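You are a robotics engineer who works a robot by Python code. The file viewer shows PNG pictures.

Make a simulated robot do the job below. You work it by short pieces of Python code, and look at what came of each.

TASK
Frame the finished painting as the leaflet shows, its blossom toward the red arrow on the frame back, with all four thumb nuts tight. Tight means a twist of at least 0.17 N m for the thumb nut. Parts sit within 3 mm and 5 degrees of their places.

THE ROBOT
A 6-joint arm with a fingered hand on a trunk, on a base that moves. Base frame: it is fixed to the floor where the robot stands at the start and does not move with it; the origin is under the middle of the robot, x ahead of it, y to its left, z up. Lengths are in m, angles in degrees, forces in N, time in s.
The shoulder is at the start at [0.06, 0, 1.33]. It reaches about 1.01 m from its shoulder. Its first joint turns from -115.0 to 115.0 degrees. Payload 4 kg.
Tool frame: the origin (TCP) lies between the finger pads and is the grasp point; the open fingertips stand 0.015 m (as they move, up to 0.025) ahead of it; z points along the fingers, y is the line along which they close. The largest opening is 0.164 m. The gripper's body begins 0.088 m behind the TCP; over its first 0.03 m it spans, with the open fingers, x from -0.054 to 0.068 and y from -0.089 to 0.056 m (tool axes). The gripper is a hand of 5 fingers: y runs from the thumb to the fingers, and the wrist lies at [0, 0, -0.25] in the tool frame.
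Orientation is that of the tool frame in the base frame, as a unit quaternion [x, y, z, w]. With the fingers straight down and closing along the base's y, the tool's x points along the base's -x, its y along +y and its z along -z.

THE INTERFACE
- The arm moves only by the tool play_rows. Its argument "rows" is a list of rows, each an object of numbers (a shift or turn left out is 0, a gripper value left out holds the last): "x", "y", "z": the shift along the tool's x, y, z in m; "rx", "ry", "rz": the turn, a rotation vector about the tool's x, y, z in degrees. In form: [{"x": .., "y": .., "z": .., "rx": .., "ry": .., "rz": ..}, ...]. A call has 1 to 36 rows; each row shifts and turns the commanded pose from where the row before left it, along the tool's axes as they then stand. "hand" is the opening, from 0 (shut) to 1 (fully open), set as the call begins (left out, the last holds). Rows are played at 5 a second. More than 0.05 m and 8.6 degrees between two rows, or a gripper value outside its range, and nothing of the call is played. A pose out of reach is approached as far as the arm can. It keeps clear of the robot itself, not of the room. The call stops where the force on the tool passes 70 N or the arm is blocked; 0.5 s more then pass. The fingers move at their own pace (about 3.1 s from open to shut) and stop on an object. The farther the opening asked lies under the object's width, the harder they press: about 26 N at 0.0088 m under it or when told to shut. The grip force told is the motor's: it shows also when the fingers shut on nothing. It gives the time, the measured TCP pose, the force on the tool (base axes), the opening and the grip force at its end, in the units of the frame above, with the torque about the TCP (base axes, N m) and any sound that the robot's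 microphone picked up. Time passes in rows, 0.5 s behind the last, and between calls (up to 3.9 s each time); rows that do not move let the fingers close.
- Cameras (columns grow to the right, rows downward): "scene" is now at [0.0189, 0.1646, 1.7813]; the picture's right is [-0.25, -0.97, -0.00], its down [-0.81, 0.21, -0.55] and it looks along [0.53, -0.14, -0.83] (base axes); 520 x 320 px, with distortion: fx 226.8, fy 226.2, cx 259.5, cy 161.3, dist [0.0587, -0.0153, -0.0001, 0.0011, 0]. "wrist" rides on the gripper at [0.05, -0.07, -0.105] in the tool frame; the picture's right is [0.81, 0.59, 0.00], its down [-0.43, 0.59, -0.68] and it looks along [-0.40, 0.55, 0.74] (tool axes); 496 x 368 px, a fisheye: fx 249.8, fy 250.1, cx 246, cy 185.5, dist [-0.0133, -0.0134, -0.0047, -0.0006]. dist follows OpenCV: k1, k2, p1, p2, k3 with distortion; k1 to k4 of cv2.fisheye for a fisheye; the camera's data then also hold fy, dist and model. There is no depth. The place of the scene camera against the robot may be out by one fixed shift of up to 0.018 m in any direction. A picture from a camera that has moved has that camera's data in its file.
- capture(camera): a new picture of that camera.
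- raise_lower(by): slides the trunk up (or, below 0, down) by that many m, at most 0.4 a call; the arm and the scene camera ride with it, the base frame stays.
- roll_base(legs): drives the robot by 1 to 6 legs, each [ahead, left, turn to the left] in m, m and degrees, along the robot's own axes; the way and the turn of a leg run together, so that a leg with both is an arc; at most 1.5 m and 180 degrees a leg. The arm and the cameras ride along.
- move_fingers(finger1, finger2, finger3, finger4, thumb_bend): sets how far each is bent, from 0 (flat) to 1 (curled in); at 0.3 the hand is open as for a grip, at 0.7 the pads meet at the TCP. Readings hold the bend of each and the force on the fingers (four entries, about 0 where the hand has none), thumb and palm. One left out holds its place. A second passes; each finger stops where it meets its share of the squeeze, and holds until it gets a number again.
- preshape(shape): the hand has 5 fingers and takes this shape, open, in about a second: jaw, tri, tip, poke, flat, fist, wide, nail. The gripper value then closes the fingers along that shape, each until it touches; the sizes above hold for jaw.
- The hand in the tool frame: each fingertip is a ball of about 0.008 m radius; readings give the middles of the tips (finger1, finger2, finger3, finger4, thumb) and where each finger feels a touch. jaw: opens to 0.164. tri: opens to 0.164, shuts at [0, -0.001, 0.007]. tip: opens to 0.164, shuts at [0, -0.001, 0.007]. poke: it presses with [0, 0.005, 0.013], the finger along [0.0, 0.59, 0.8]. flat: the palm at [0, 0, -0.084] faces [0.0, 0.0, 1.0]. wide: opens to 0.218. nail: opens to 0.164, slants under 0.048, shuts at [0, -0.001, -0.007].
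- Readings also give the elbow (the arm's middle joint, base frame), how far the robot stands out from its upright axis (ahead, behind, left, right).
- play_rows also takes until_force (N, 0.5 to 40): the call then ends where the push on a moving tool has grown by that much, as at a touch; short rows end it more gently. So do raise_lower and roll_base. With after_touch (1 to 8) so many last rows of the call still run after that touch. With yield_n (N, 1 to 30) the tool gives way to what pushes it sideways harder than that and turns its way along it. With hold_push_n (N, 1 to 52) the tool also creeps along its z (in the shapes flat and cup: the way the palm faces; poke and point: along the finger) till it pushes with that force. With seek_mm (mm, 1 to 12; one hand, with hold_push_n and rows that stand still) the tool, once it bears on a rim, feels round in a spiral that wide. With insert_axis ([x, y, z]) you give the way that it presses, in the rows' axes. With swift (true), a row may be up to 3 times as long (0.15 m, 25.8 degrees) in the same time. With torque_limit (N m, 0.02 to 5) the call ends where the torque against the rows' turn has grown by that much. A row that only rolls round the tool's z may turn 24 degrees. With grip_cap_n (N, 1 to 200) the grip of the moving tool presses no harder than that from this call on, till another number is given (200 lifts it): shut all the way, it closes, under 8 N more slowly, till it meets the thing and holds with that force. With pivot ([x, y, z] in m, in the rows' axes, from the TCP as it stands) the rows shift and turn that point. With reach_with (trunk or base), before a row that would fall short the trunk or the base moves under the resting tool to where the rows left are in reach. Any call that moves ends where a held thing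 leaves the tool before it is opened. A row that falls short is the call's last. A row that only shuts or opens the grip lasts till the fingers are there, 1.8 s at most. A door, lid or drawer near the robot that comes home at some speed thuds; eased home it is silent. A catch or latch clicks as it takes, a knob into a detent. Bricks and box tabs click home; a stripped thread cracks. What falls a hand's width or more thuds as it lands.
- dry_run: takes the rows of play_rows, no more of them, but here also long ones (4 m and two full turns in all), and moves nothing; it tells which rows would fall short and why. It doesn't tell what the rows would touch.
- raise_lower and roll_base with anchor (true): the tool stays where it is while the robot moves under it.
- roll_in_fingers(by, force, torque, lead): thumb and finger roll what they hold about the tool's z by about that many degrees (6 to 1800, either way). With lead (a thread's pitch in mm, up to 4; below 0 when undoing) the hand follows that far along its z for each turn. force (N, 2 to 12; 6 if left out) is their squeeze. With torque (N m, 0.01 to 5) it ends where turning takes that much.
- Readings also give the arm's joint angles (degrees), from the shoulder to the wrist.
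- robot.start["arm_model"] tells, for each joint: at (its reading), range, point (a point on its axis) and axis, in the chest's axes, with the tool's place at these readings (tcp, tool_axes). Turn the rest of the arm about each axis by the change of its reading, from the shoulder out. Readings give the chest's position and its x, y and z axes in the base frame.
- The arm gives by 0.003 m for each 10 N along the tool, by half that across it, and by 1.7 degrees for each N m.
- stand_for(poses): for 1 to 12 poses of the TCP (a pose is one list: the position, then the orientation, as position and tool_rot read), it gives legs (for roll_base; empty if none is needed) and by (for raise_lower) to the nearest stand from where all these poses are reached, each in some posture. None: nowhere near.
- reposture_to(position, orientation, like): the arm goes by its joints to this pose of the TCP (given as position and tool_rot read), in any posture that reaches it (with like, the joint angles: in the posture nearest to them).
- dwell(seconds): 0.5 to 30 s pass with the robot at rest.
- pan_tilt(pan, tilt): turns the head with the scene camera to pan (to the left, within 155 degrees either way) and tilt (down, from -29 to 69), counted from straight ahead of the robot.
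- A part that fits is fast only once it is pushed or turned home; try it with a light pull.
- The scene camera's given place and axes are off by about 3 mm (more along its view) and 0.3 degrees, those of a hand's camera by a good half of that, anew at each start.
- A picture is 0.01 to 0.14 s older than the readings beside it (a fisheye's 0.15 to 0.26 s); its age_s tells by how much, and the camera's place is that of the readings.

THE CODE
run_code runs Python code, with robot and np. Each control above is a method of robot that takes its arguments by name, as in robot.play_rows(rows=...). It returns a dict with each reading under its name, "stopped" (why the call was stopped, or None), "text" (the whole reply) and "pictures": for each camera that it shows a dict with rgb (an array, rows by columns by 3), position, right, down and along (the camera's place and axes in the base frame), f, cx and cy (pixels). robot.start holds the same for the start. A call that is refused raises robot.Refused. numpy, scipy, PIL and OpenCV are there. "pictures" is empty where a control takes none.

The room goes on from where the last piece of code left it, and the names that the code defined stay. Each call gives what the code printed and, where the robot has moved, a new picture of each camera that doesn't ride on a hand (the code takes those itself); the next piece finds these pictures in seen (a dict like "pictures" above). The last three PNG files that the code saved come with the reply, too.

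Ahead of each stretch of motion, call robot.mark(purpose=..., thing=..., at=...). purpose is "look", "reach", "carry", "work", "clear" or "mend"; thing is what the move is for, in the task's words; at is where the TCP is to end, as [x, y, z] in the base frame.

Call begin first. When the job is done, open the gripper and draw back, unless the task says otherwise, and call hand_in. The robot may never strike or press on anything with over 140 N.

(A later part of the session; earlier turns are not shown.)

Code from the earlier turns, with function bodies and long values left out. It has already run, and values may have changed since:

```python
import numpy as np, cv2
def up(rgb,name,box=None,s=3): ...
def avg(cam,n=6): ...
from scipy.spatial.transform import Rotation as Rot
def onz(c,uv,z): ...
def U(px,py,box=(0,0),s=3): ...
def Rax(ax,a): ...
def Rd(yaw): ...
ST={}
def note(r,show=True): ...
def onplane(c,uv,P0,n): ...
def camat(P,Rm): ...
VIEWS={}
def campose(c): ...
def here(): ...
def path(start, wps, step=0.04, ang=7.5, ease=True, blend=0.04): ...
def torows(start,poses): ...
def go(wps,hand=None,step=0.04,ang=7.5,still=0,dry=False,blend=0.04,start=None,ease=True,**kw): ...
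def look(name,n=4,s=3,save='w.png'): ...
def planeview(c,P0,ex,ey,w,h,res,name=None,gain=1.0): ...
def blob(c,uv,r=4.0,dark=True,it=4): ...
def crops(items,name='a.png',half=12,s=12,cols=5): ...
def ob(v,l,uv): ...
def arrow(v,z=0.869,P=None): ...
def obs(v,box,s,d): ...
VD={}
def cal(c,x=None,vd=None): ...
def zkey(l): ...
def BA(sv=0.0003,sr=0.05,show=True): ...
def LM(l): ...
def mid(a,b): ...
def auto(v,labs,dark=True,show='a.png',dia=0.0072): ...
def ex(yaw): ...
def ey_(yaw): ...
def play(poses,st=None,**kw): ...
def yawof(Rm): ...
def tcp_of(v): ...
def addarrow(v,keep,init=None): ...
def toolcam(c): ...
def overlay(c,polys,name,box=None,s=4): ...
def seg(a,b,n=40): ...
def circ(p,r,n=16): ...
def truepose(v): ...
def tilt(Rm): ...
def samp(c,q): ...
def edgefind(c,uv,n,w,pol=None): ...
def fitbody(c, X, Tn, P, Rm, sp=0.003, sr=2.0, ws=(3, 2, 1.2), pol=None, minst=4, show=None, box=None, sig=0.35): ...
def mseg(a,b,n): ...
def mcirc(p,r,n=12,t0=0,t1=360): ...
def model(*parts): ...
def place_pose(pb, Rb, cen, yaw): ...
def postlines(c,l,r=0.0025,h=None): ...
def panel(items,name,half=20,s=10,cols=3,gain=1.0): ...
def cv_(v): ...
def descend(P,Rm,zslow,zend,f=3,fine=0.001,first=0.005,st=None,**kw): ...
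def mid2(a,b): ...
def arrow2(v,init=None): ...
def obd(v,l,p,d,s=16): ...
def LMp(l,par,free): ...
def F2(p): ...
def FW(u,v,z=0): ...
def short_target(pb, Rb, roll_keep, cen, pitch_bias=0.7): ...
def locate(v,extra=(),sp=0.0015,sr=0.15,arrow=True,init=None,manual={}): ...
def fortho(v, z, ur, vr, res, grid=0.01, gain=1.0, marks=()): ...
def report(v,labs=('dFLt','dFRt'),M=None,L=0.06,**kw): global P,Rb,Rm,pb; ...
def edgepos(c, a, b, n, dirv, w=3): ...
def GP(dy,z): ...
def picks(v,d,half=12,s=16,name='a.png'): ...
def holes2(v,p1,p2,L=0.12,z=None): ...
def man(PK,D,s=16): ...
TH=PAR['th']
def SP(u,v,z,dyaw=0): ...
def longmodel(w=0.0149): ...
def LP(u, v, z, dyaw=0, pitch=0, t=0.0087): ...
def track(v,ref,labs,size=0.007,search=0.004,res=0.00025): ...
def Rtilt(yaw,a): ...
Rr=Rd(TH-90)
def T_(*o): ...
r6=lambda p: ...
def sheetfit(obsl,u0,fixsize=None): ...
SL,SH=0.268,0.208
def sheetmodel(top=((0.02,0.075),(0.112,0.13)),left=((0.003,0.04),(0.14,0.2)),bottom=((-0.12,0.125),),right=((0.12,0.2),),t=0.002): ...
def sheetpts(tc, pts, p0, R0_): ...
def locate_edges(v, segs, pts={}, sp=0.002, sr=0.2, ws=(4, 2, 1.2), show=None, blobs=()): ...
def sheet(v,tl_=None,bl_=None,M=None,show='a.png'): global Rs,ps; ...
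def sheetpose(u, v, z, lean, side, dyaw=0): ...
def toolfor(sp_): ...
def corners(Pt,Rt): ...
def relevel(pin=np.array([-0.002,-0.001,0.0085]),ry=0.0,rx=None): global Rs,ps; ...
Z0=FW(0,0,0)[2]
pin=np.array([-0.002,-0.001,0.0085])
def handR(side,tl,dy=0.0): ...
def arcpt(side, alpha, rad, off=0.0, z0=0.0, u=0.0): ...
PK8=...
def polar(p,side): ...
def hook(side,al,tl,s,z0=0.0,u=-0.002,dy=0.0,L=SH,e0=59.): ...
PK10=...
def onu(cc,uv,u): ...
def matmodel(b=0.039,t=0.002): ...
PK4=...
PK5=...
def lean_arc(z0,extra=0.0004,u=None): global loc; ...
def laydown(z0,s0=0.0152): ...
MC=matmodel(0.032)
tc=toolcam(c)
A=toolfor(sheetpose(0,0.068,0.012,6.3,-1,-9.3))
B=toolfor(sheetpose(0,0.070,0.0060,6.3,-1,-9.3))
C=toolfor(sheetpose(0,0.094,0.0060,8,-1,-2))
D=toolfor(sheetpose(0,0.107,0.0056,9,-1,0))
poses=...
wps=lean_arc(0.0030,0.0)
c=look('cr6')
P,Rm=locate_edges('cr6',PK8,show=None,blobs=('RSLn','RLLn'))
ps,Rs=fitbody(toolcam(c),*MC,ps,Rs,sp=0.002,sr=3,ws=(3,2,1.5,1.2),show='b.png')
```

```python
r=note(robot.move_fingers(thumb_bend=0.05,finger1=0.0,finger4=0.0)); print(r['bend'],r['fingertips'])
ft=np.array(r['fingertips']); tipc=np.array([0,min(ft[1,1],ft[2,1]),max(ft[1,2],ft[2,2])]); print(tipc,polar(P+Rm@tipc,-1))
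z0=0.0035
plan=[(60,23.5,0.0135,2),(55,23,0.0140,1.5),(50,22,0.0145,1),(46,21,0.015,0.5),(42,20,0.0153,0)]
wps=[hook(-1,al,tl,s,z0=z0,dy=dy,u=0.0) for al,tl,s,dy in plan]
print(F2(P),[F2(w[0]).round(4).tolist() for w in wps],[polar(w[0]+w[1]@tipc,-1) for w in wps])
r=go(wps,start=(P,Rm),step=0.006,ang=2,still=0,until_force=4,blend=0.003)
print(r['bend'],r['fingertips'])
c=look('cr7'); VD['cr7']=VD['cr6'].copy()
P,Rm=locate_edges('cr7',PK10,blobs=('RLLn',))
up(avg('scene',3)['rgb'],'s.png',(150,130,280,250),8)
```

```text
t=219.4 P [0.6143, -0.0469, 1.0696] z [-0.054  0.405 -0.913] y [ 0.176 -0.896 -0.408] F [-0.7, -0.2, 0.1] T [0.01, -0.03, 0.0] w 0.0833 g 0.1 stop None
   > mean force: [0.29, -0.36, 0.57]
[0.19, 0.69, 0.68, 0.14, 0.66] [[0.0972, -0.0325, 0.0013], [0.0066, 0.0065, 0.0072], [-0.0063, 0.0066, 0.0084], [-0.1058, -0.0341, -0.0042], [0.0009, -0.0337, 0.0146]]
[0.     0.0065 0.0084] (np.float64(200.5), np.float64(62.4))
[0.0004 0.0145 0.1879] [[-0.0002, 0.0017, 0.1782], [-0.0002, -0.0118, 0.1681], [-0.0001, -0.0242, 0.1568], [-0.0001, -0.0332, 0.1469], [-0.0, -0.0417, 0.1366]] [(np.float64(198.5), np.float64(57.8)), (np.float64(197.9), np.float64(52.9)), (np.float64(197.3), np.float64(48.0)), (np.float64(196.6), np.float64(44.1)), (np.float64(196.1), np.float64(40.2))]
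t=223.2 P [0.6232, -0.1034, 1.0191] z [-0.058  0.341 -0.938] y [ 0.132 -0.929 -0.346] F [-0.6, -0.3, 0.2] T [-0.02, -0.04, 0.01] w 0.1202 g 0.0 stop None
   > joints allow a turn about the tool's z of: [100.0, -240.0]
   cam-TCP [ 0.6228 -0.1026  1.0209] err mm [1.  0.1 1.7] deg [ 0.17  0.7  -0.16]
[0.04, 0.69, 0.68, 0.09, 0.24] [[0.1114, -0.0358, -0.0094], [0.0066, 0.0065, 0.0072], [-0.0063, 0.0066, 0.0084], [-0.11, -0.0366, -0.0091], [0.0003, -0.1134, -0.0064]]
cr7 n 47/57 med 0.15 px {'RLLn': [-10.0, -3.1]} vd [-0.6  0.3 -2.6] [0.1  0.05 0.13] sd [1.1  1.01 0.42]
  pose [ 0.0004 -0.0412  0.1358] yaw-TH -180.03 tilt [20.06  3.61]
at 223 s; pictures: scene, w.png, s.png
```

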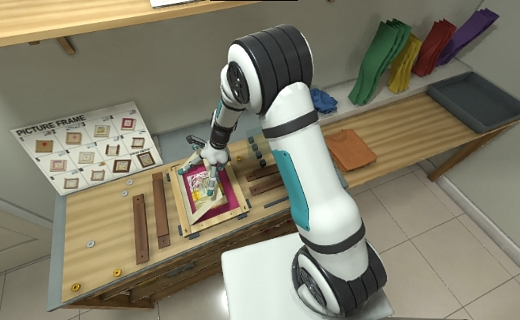

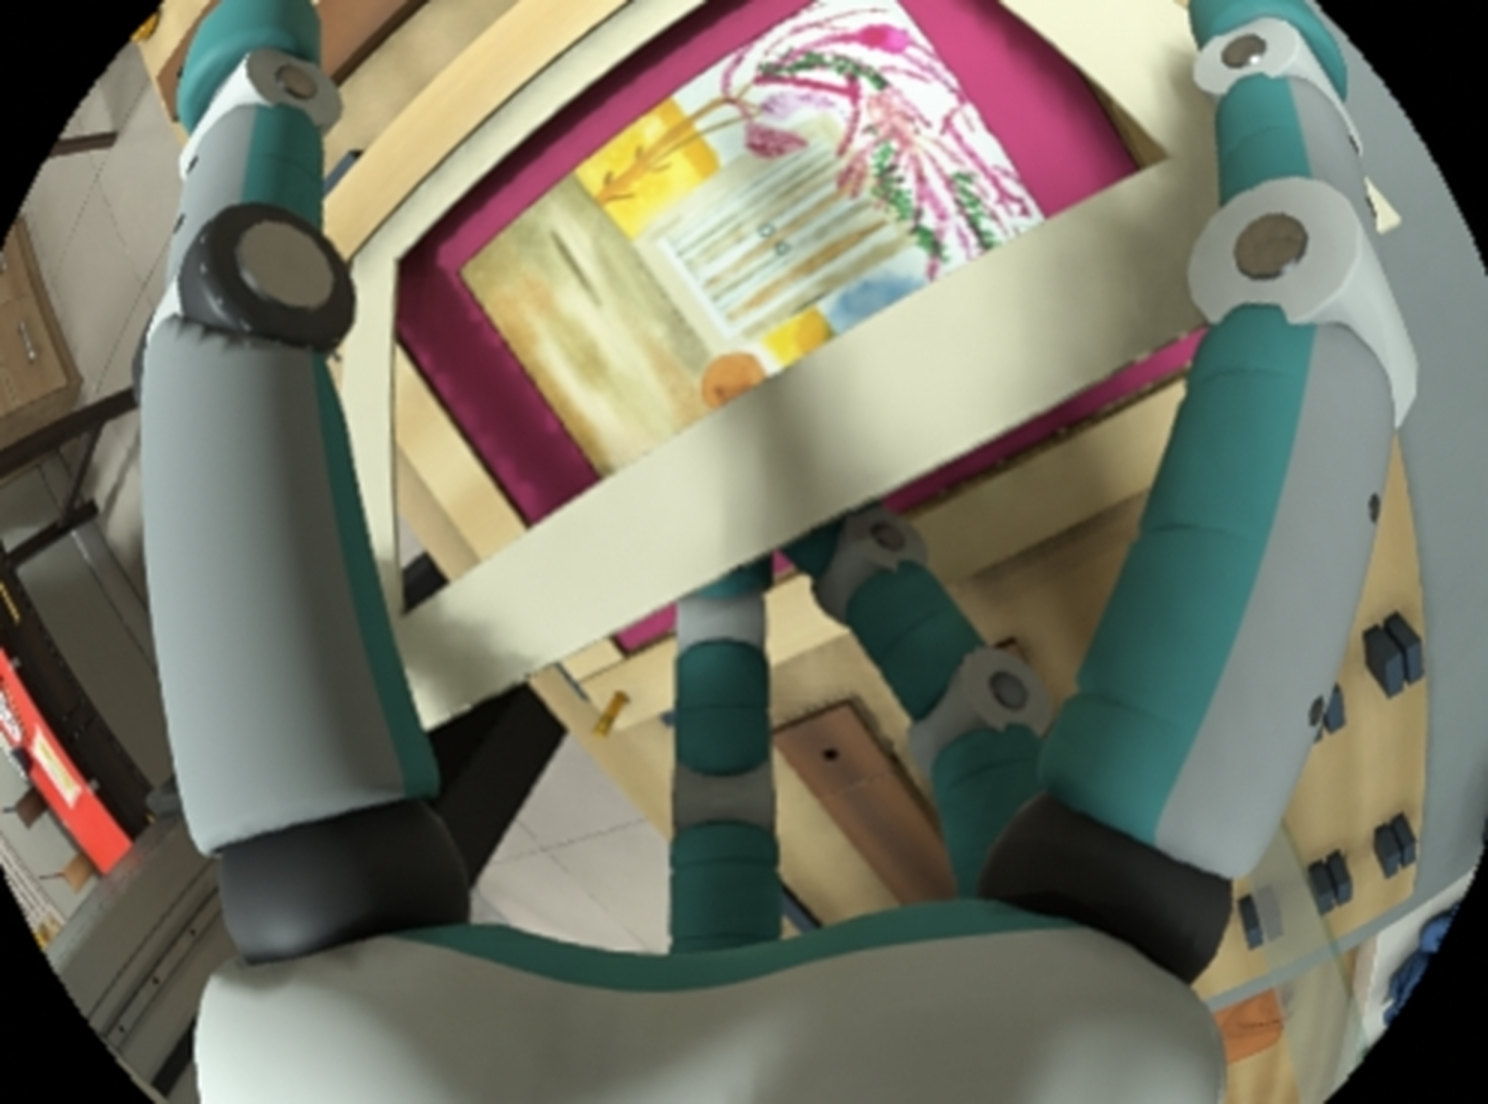

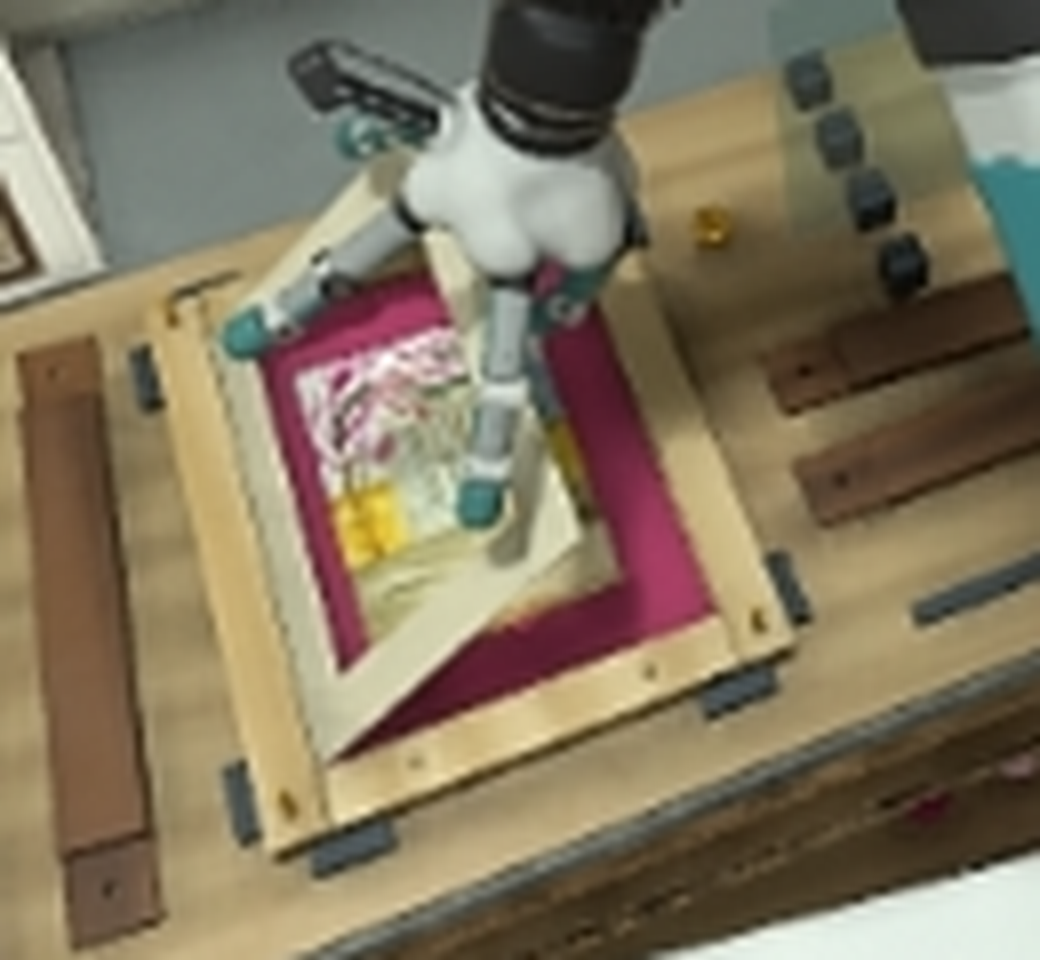

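```python
def leanfit(v,b,al,z0,show='b.png',t=0.002):
    parts=[mseg((-0.11,0,0),(0.085,0,0),24),mseg((-0.12,0,SH),(0.0,0,SH),12)]
    if b: parts+=[mseg((-0.09,0,b),(0.09,0,b),20),mseg((-0.095,t,SH-b),(0.03,t,SH-b),14),mseg((-SL/2+b,t,b+0.005),(-SL/2+b,t,SH-b-0.005),12),mseg((SL/2-b,0,b+0.003),(SL/2-b,0,b+0.04),5)]
    M=model(*parts); p,R_=sheetpose(0,0.105,z0+0.0015,90-al,-1)
    p,R_=fitbody(cv_(v),*M,p,R_,sp=0.003,sr=2,ws=(4,3,2,1.2),show=show)
    print(np.array([(F2(p+R_@X)*1e3).round(1) for X in [(SL/2,0,SH),(-SL/2,0,SH),(SL/2,0,0),(-SL/2,0,0)]])); return p,R_
_=leanfit('cr7',0.032,42,0.0035)
```

```text
fit n=85/87 med|e| 0.37 px; P [ 0.6242 -0.1105  1.0267] rot [ 0.15  0.82 -0.08] sd mm [0.35 0.09 0.37] deg [0.1  0.2  0.06]
[[ 133.5  105.4    3.8]
 [-134.4  105.7    7.5]
 [ 135.2  -49.8  142.2]
 [-132.7  -49.5  145.9]]
at 223 s; pictures: b.png
```

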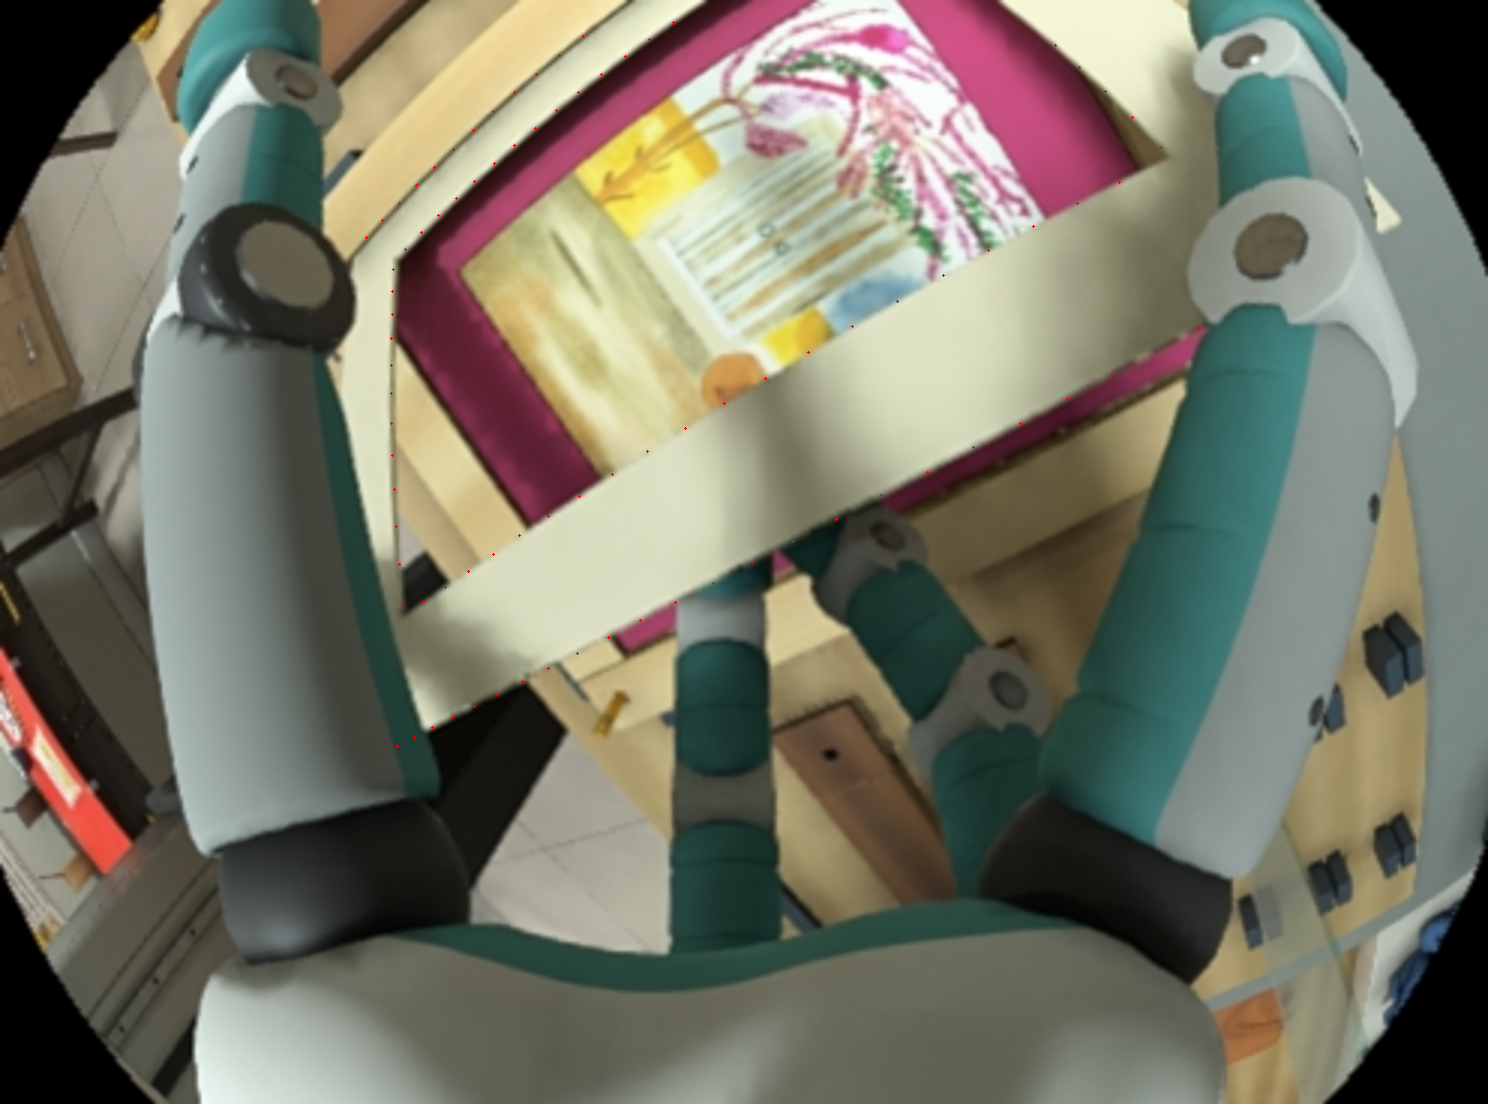

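```python
def laydown(z0,s0=0.0152,u=0.0):
    plan=[(38,19,s0),(33,17.5,s0),(28,16,s0-0.0005),(23,14,s0-0.0013),(18,12,s0-0.0025),(14,10.5,0.0112),(11,9.5,0.0100),(9.0-z0*270,8.5,0.0088)]
    w=[hook(-1,al,tl,s,z0=z0,u=u) for al,tl,s in plan]; Rt=handR(-1,7)
    return w+[(FW(u,-0.1055,0.0190)-Rt@tipc,Rt),(FW(u,-0.116,0.0190)-Rt@tipc,Rt)]
wl=laydown(z0); print([F2(w[0]+w[1]@tipc).round(4).tolist() for w in wl])
st=((P+wps[-1][0])/2,Rm)
r=go(wl,start=st,step=0.0055,ang=2,still=2,until_force=4,blend=0.002)
c=look('cr8')
up(avg('scene',3)['rgb'],'s.png',(150,130,280,250),8)
```

```text
[[-0.0, -0.0536, 0.1157], [0.0, -0.0644, 0.1007], [-0.0, -0.0743, 0.0853], [0.0, -0.0831, 0.0693], [-0.0, -0.0906, 0.053], [-0.0, -0.0959, 0.0401], [-0.0, -0.0991, 0.0304], [0.0, -0.1018, 0.0208], [-0.0, -0.1055, 0.019], [-0.0, -0.116, 0.019]]
t=229.4 P [0.6319, -0.1714, 0.9107] z [-0.011  0.125 -0.992] y [ 0.149 -0.981 -0.126] F [0.5, -0.9, 1.0] T [0.01, -0.04, -0.01] w 0.1271 g 0.0 stop None
   > mean force: [0.45, -0.07, 0.17]
   > joints allow a turn about the tool's z of: [90.0, -250.0]
   cam-TCP [ 0.6329 -0.1706  0.9119] err mm [1.2 0.4 1.2] deg [ 0.3  -0.32  0.12]
at 229 s; pictures: scene, w.png, s.png
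```

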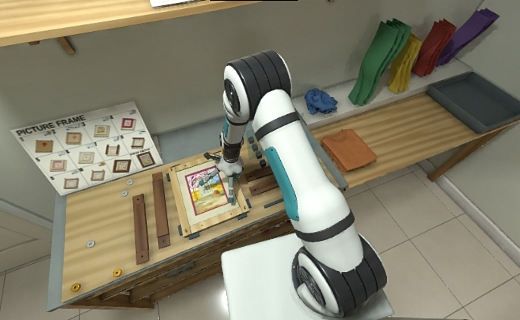

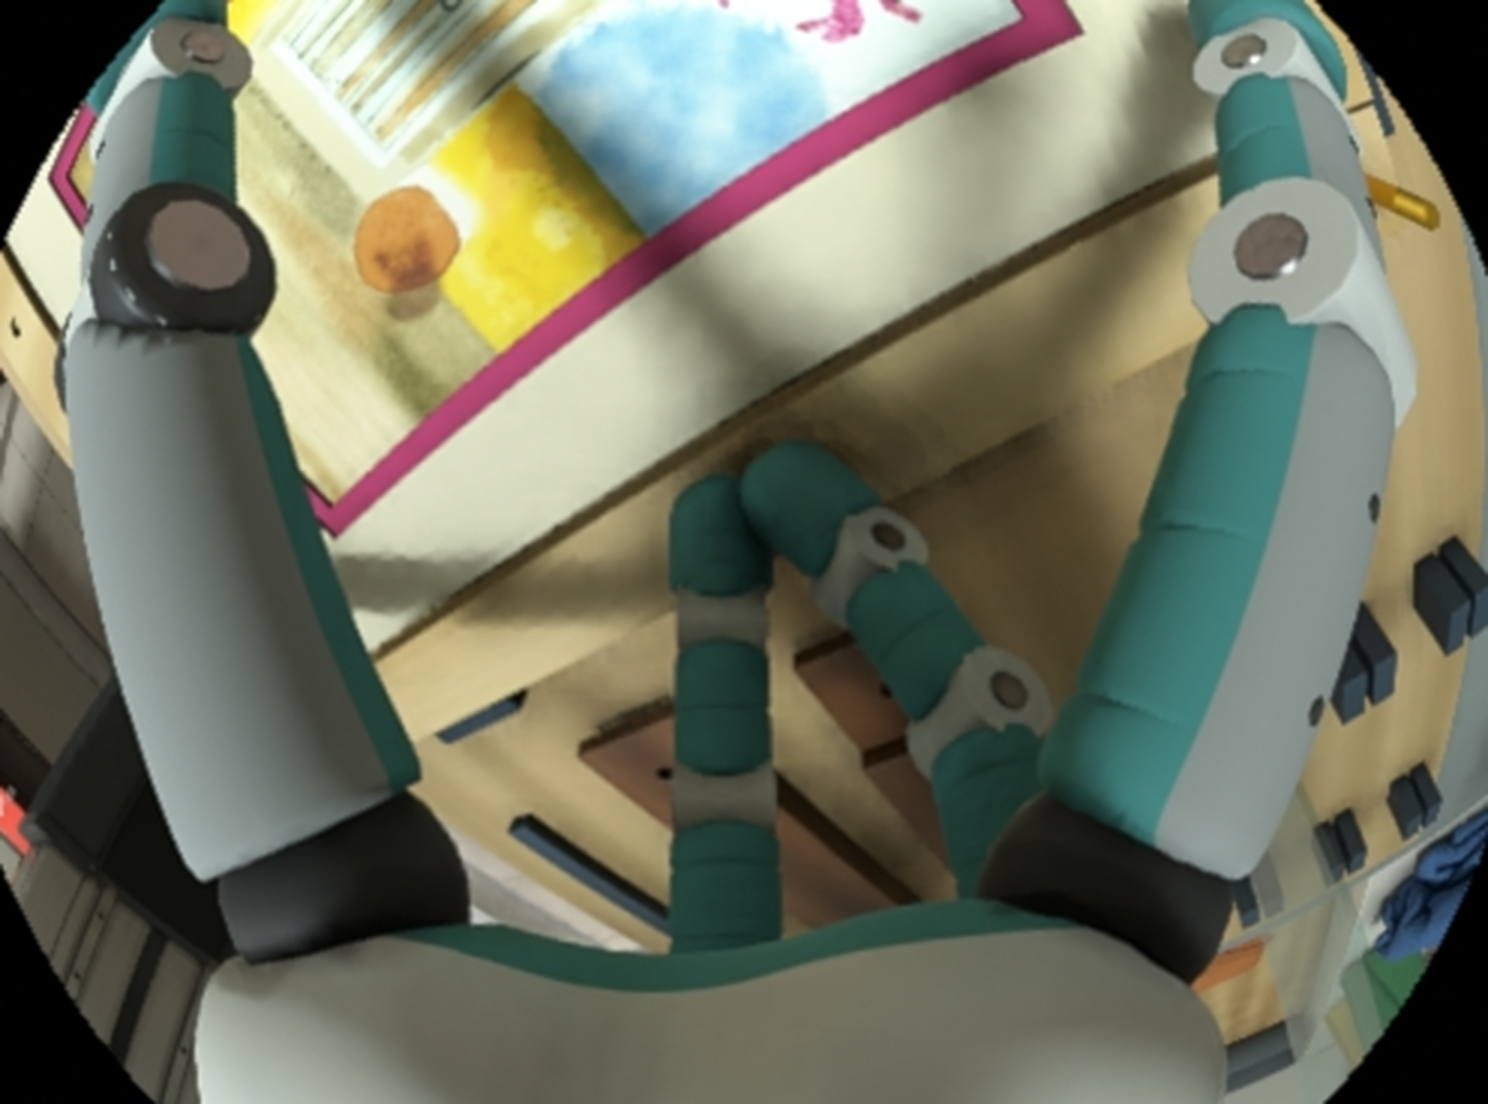

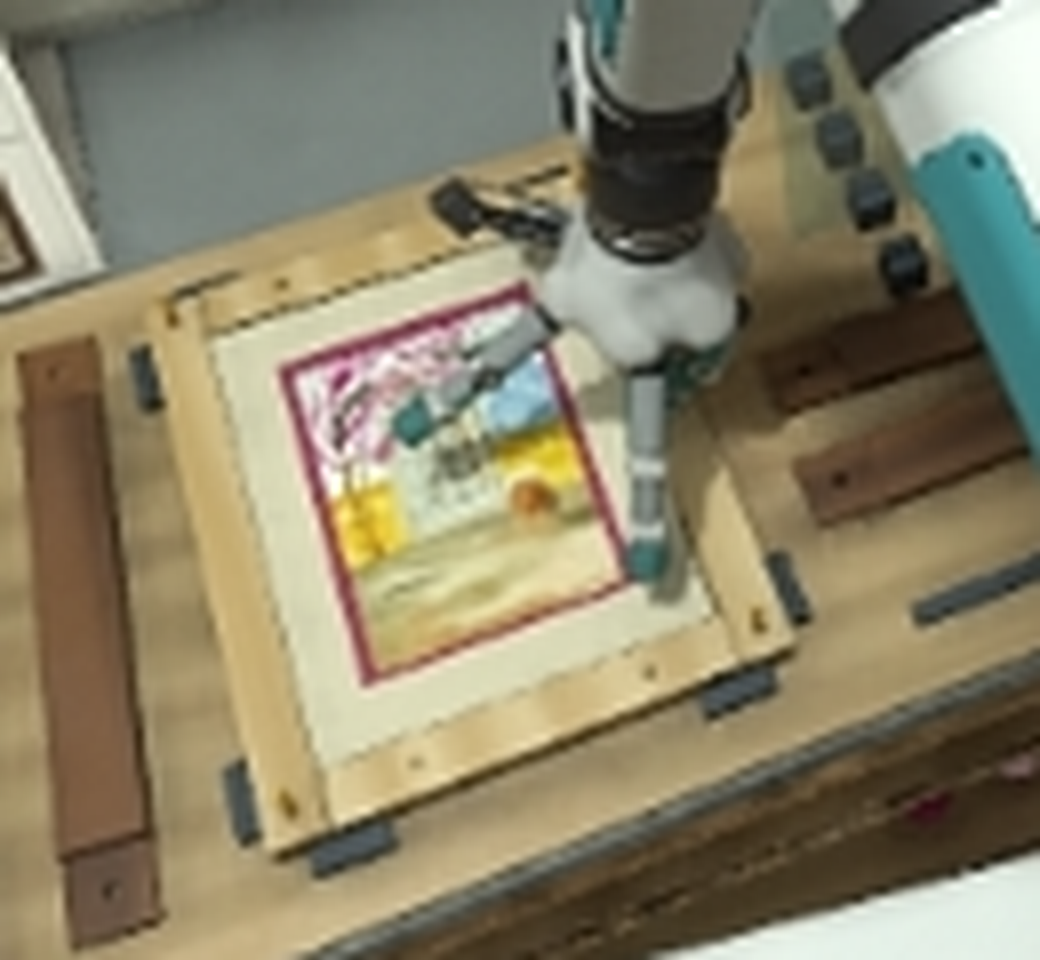

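```python
G=FW(0.083,-0.3585,0.222)
robot.mark(purpose='reach',thing='glass pane',at=[float(x) for x in FW(0.083,-0.3585,0.192)])
w1=(FW(0.0,-0.115,0.09),handR(-1,4)); w2=(FW(0.015,-0.125,0.225),Rd(TH-160)); w3=(FW(0.07,-0.28,0.245),Rd(TH-110))
r=go([w1,w2,w3,(G,Rr)],hand=0.26,step=0.035,ang=7,still=2)
print(r['bend'],r['fingertips'])
c=look('gl1',n=8)
up(avg('scene',4)['rgb'],'s.png',(150,130,280,250),8)
```

```text
t=233.6 P [0.7495, -0.404, 1.1048] z [ 0.002 -0.001 -1.   ] y [0.989 0.145 0.001] F [0.2, -0.1, -0.7] T [0.02, -0.03, 0.01] w 0.0427 g 0.0 stop None
   > mean force: [0.51, -0.04, -0.05]
   > joints allow a turn about the tool's z of: [180.0, -150.0]
   cam-TCP [ 0.7489 -0.4032  1.105 ] err mm [-0.6  1.3  0.4] deg [-0.1  -0.16  0.04]
[0.0, 0.6, 0.59, 0.02, 0.6] [[0.1127, -0.0357, -0.0108], [0.0168, 0.0238, 0.0059], [-0.0171, 0.024, 0.0072], [-0.1099, -0.0351, -0.0075], [0.0, -0.0289, 0.0064]]
at 234 s; pictures: scene, w.png, s.png
```

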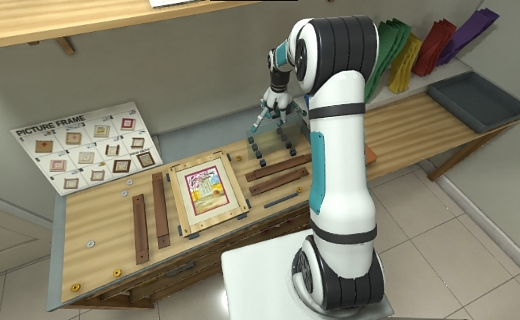

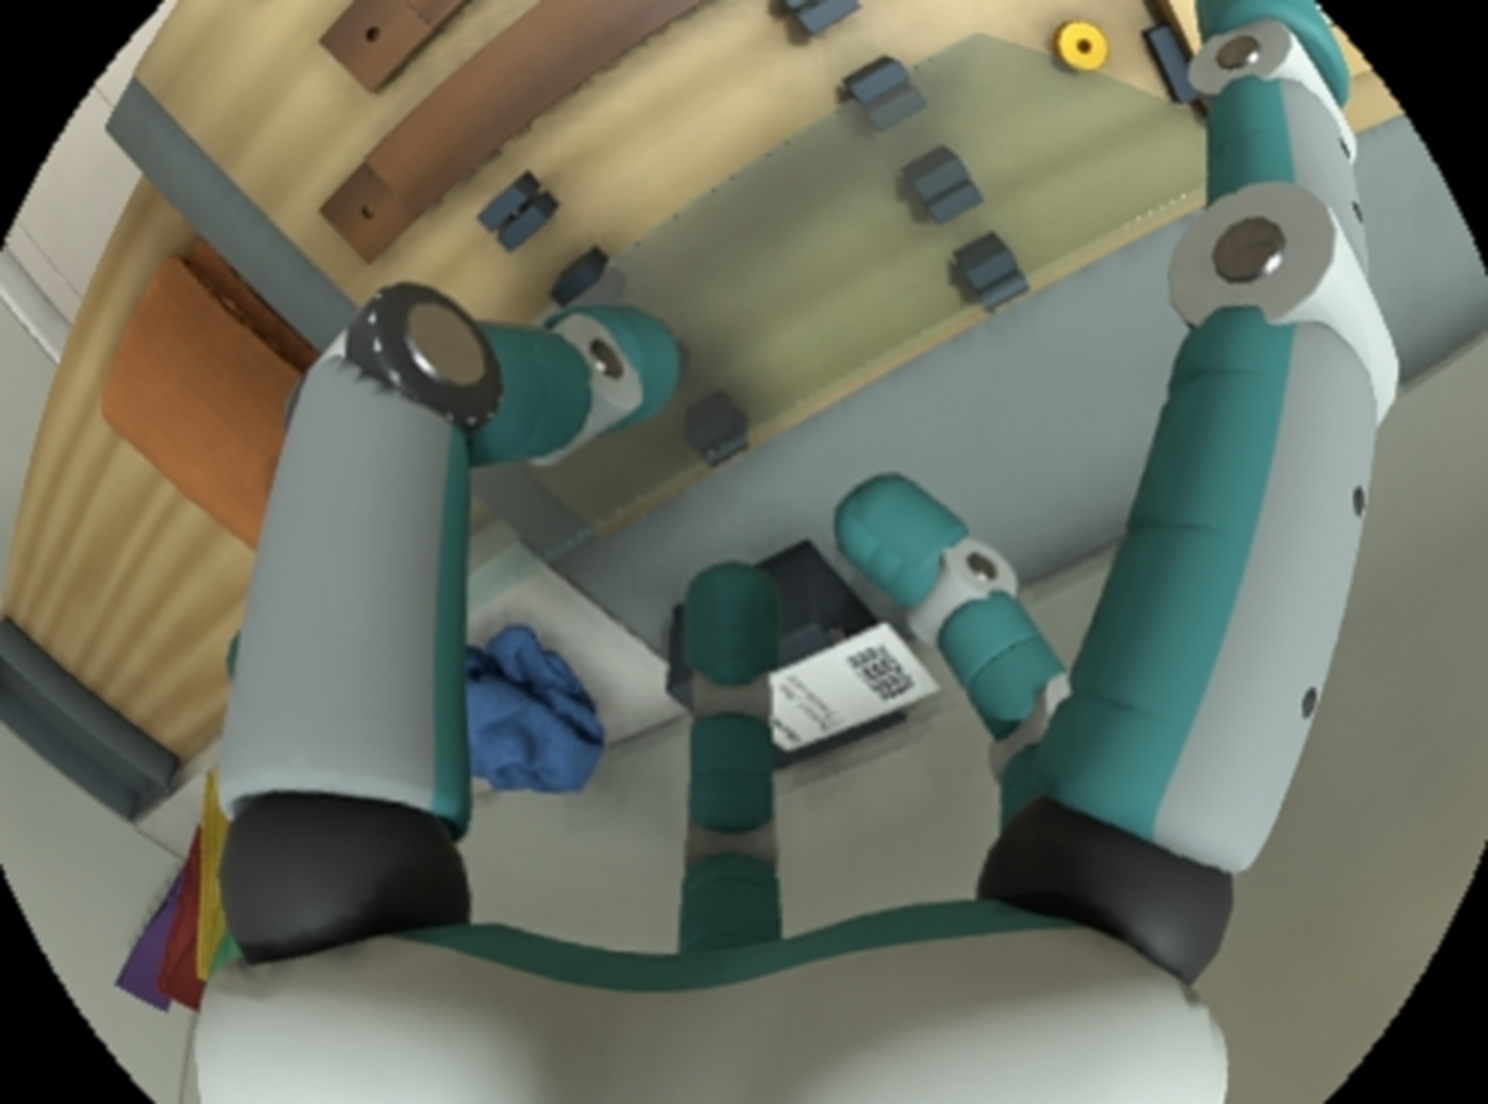

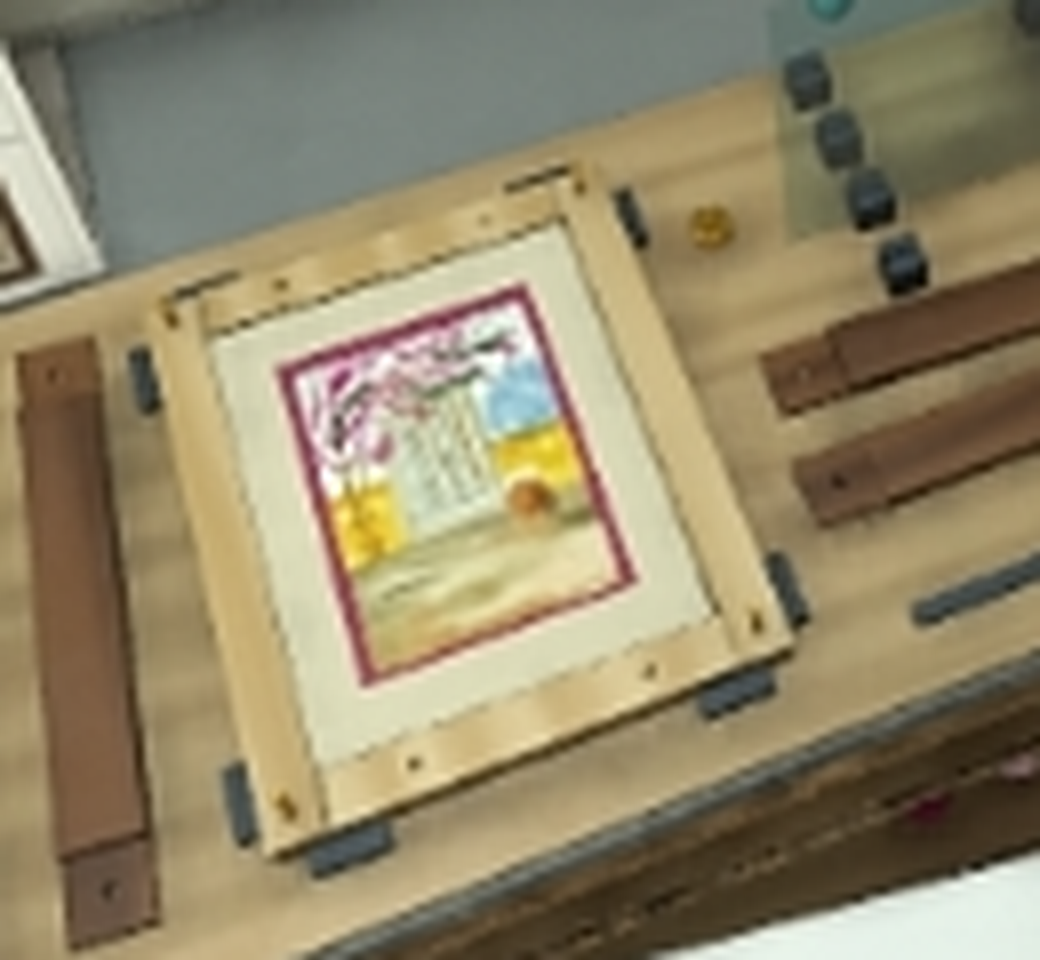

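```python
c=VIEWS['gl1']; cc=cv_('gl1')
im=c['rgb'].astype(float); g=(im[...,1]-im[...,0]); g=np.clip((g+30)*4,0,255).astype(np.uint8)
up(np.dstack([g]*3),'a.png',None,3)
for p in [(1190,204),(1020,285),(760,430),(560,560),(470,618)]: print(p,(F2(onz(cc,U(*p),Z0+0.1955))*1e3).round(1))
print('bottom corner',(F2(onz(cc,U(978,32),Z0-0.0126))*1e3).round(1))
cm=cv_('mg1')
for p in [(1170,180),(470,590)]: print('mg',p,(F2(onz(cm,U(*p),Z0+0.1955))*1e3).round(1))
print('mg bottom corner',(F2(onz(cm,U(978,40),Z0-0.0126))*1e3).round(1))
cm=cv_('cr2')
for p in [(1388,411)]: print('pane corner in cr2',p,(F2(onz(cm,U(*p),Z0+0.1955))*1e3).round(1))
cm=cv_('mg3')
for p in [(298,514)]: print('pane corner in mg3',p,(F2(onz(cm,U(*p),Z0+0.1955))*1e3).round(1))
cm=cv_('mg2')
for p in [(218,645)]: print('pane corner in mg2',p,(F2(onz(cm,U(*p),Z0+0.1955))*1e3).round(1))
cm=cv_('pt2')
for p in [(84,540)]: print('pane corner in pt2',p,(F2(onz(cm,U(*p),Z0+0.1955))*1e3).round(1))
```

```text
(1190, 204) [  88.3 -250.3  195.5]
(1020, 285) [  87.  -291.7  195.5]
(760, 430) [  86.9 -353.   195.5]
(560, 560) [  89.  -414.   195.5]
(470, 618) [  89.5 -450.8  195.5]
bottom corner [  78.8 -225.5  -12.6]
mg (1170, 180) [ 130.5 -252.5  195.5]
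mg (470, 590) [ 130.6 -439.9  195.5]
mg bottom corner [ 130.5 -226.5  -12.6]
pane corner in cr2 (1388, 411) [  87.5 -225.9  195.5]
pane corner in mg3 (298, 514) [  89.2 -496.8  195.5]
pane corner in mg2 (218, 645) [  88.6 -496.1  195.5]
pane corner in pt2 (84, 540) [  88.2 -497.2  195.5]
at 234 s; pictures: a.png
```

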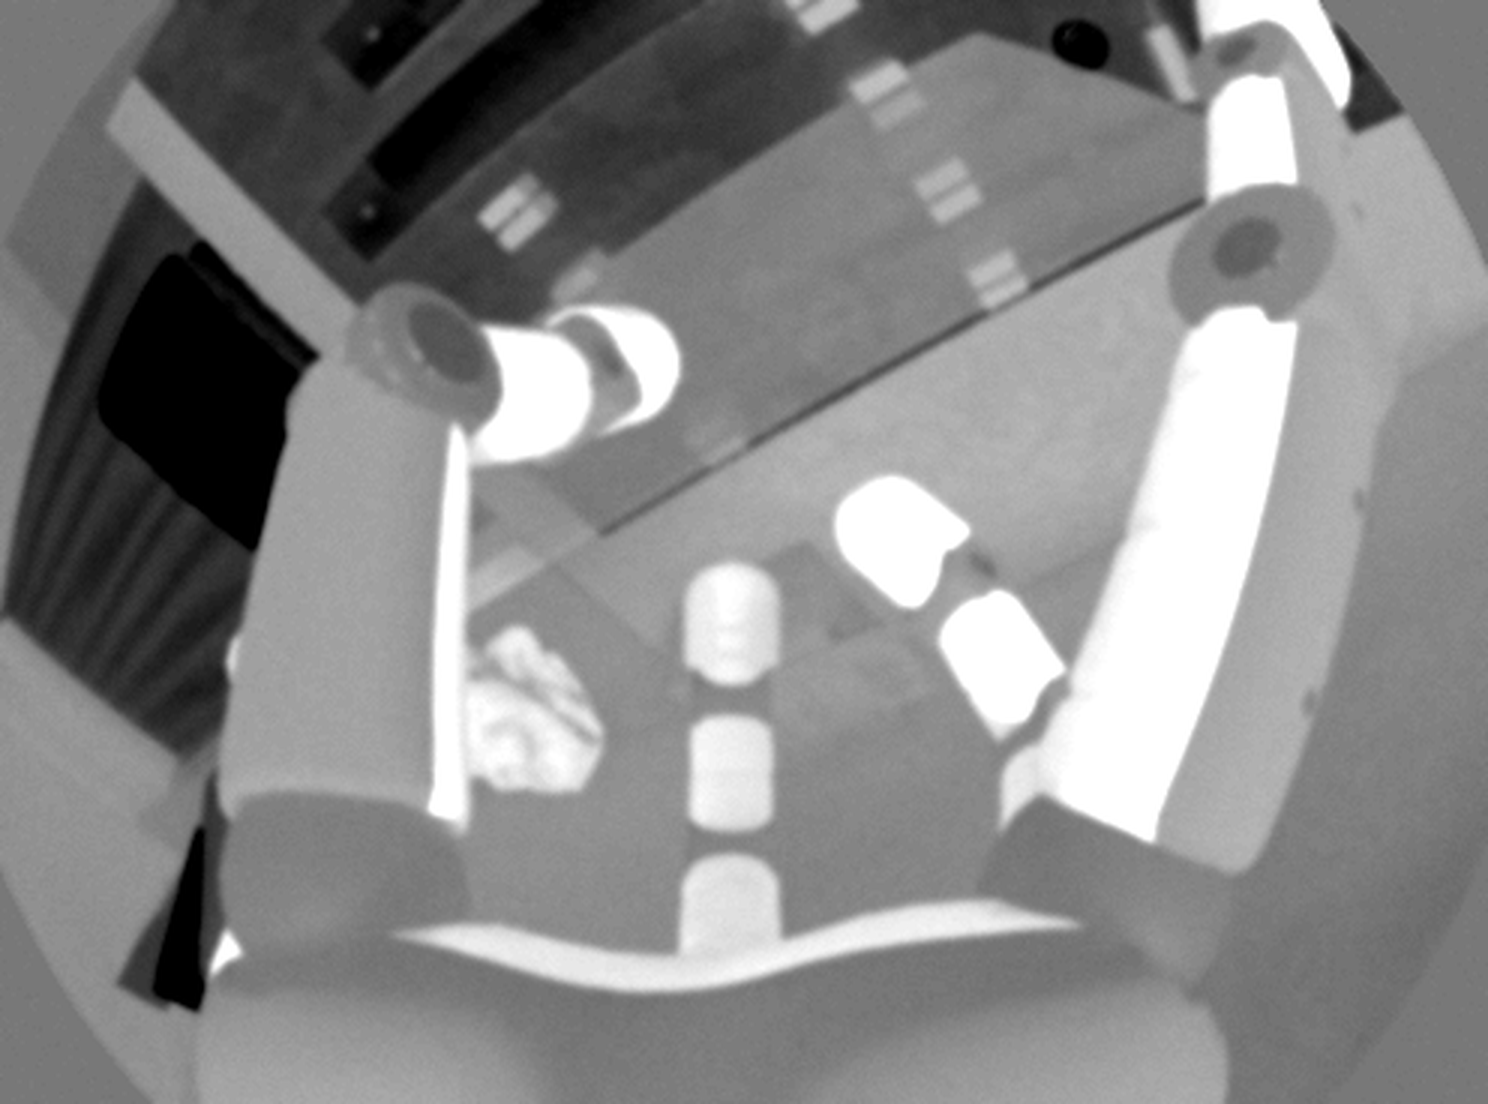

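```python
r=go([(FW(0.0865,-0.3597,0.205),Rr),(FW(0.0865,-0.3597,0.192),Rr)],step=0.006,until_force=3,blend=0.005)
if r['stopped'] is None:
    r=note(robot.play_rows(rows=[dict(x=0.0)]*5,hand=0.0,grip_cap_n=14)); print(r['bend'],r['fingertips'],r['finger forces'])
    c=look('gl2',save='a.png')
    if r['gripper_force']>8 and r['finger forces'][4]>7:
        robot.mark(purpose='carry',thing='glass pane into the frame',at=[float(x) for x in FW(-0.002,-0.0985,0.031)])
        r=go([(FW(0.085,-0.3597,0.251),Rr)],step=0.007,until_force=7,still=3); print(r['bend'],r['fingertips'],r['finger forces'])
        c=look('gl3',n=8)
```

```text
t=235.5 P [0.7519, -0.4081, 1.0753] z [-0.001 -0.004 -1.   ] y [ 0.99   0.144 -0.002] F [0.0, -0.6, -1.2] T [0.01, 0.0, 0.02] w 0.0427 g 0.0 stop None
   > joints allow a turn about the tool's z of: [180.0, -150.0]
   cam-TCP [ 0.7539 -0.406   1.0751] err mm [ 0.8 -0.9  0.6] deg [-0.28 -0.18  0.04]
t=238.6 P [0.7523, -0.4071, 1.0741] z [ 0.002 -0.004 -1.   ] y [0.99  0.144 0.001] F [0.1, 0.3, 0.0] T [0.02, -0.02, 0.0] w 0.0 g 13.9 stop None
   > mean force: [0.08, -0.03, 0.14]
   > touch: [-, -, [-0.0032, 0.0023, 0.0086], -, [0.0004, -0.0016, 0.0062]]
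   > joints allow a turn about the tool's z of: [180.0, -150.0]
[0.26, 0.69, 0.69, 0.22, 0.7] [[0.0894, -0.0295, 0.0045], [0.0062, 0.0063, 0.0078], [-0.0041, 0.0057, 0.0086], [-0.0952, -0.0299, 0.0035], [-0.0004, -0.0071, 0.0056]] [0.0, 0.1, 13.5, 0.0, 13.2, 0.1]
t=242.0 P [0.7524, -0.4069, 1.1337] z [-0.007 -0.002 -1.   ] y [ 0.99   0.144 -0.007] F [0.2, -1.4, -1.4] T [-0.01, -0.02, -0.01] w 0.0 g 13.8 stop None
   > mean force: [0.28, 0.14, -1.35]
   > touch: [-, [0.0035, 0.0027, 0.0074], [-0.0033, 0.002, 0.0086], -, [0.0003, -0.0014, 0.0062]]
   > joints allow a turn about the tool's z of: [180.0, -150.0]
   cam-TCP [ 0.7531 -0.4055  1.134 ] err mm [ 1.5 -0.2  0.5] deg [-0.22  0.23  0.01]
[0.27, 0.69, 0.69, 0.27, 0.7] [[0.0894, -0.0288, 0.0043], [0.0062, 0.0063, 0.0078], [-0.005, 0.0063, 0.0083], [-0.088, -0.0293, 0.0049], [-0.0004, -0.0071, 0.0056]] [0.0, 10.6, 13.8, 0.0, 14.0, 0.0]
at 242 s; pictures: scene, a.png, w.png
```

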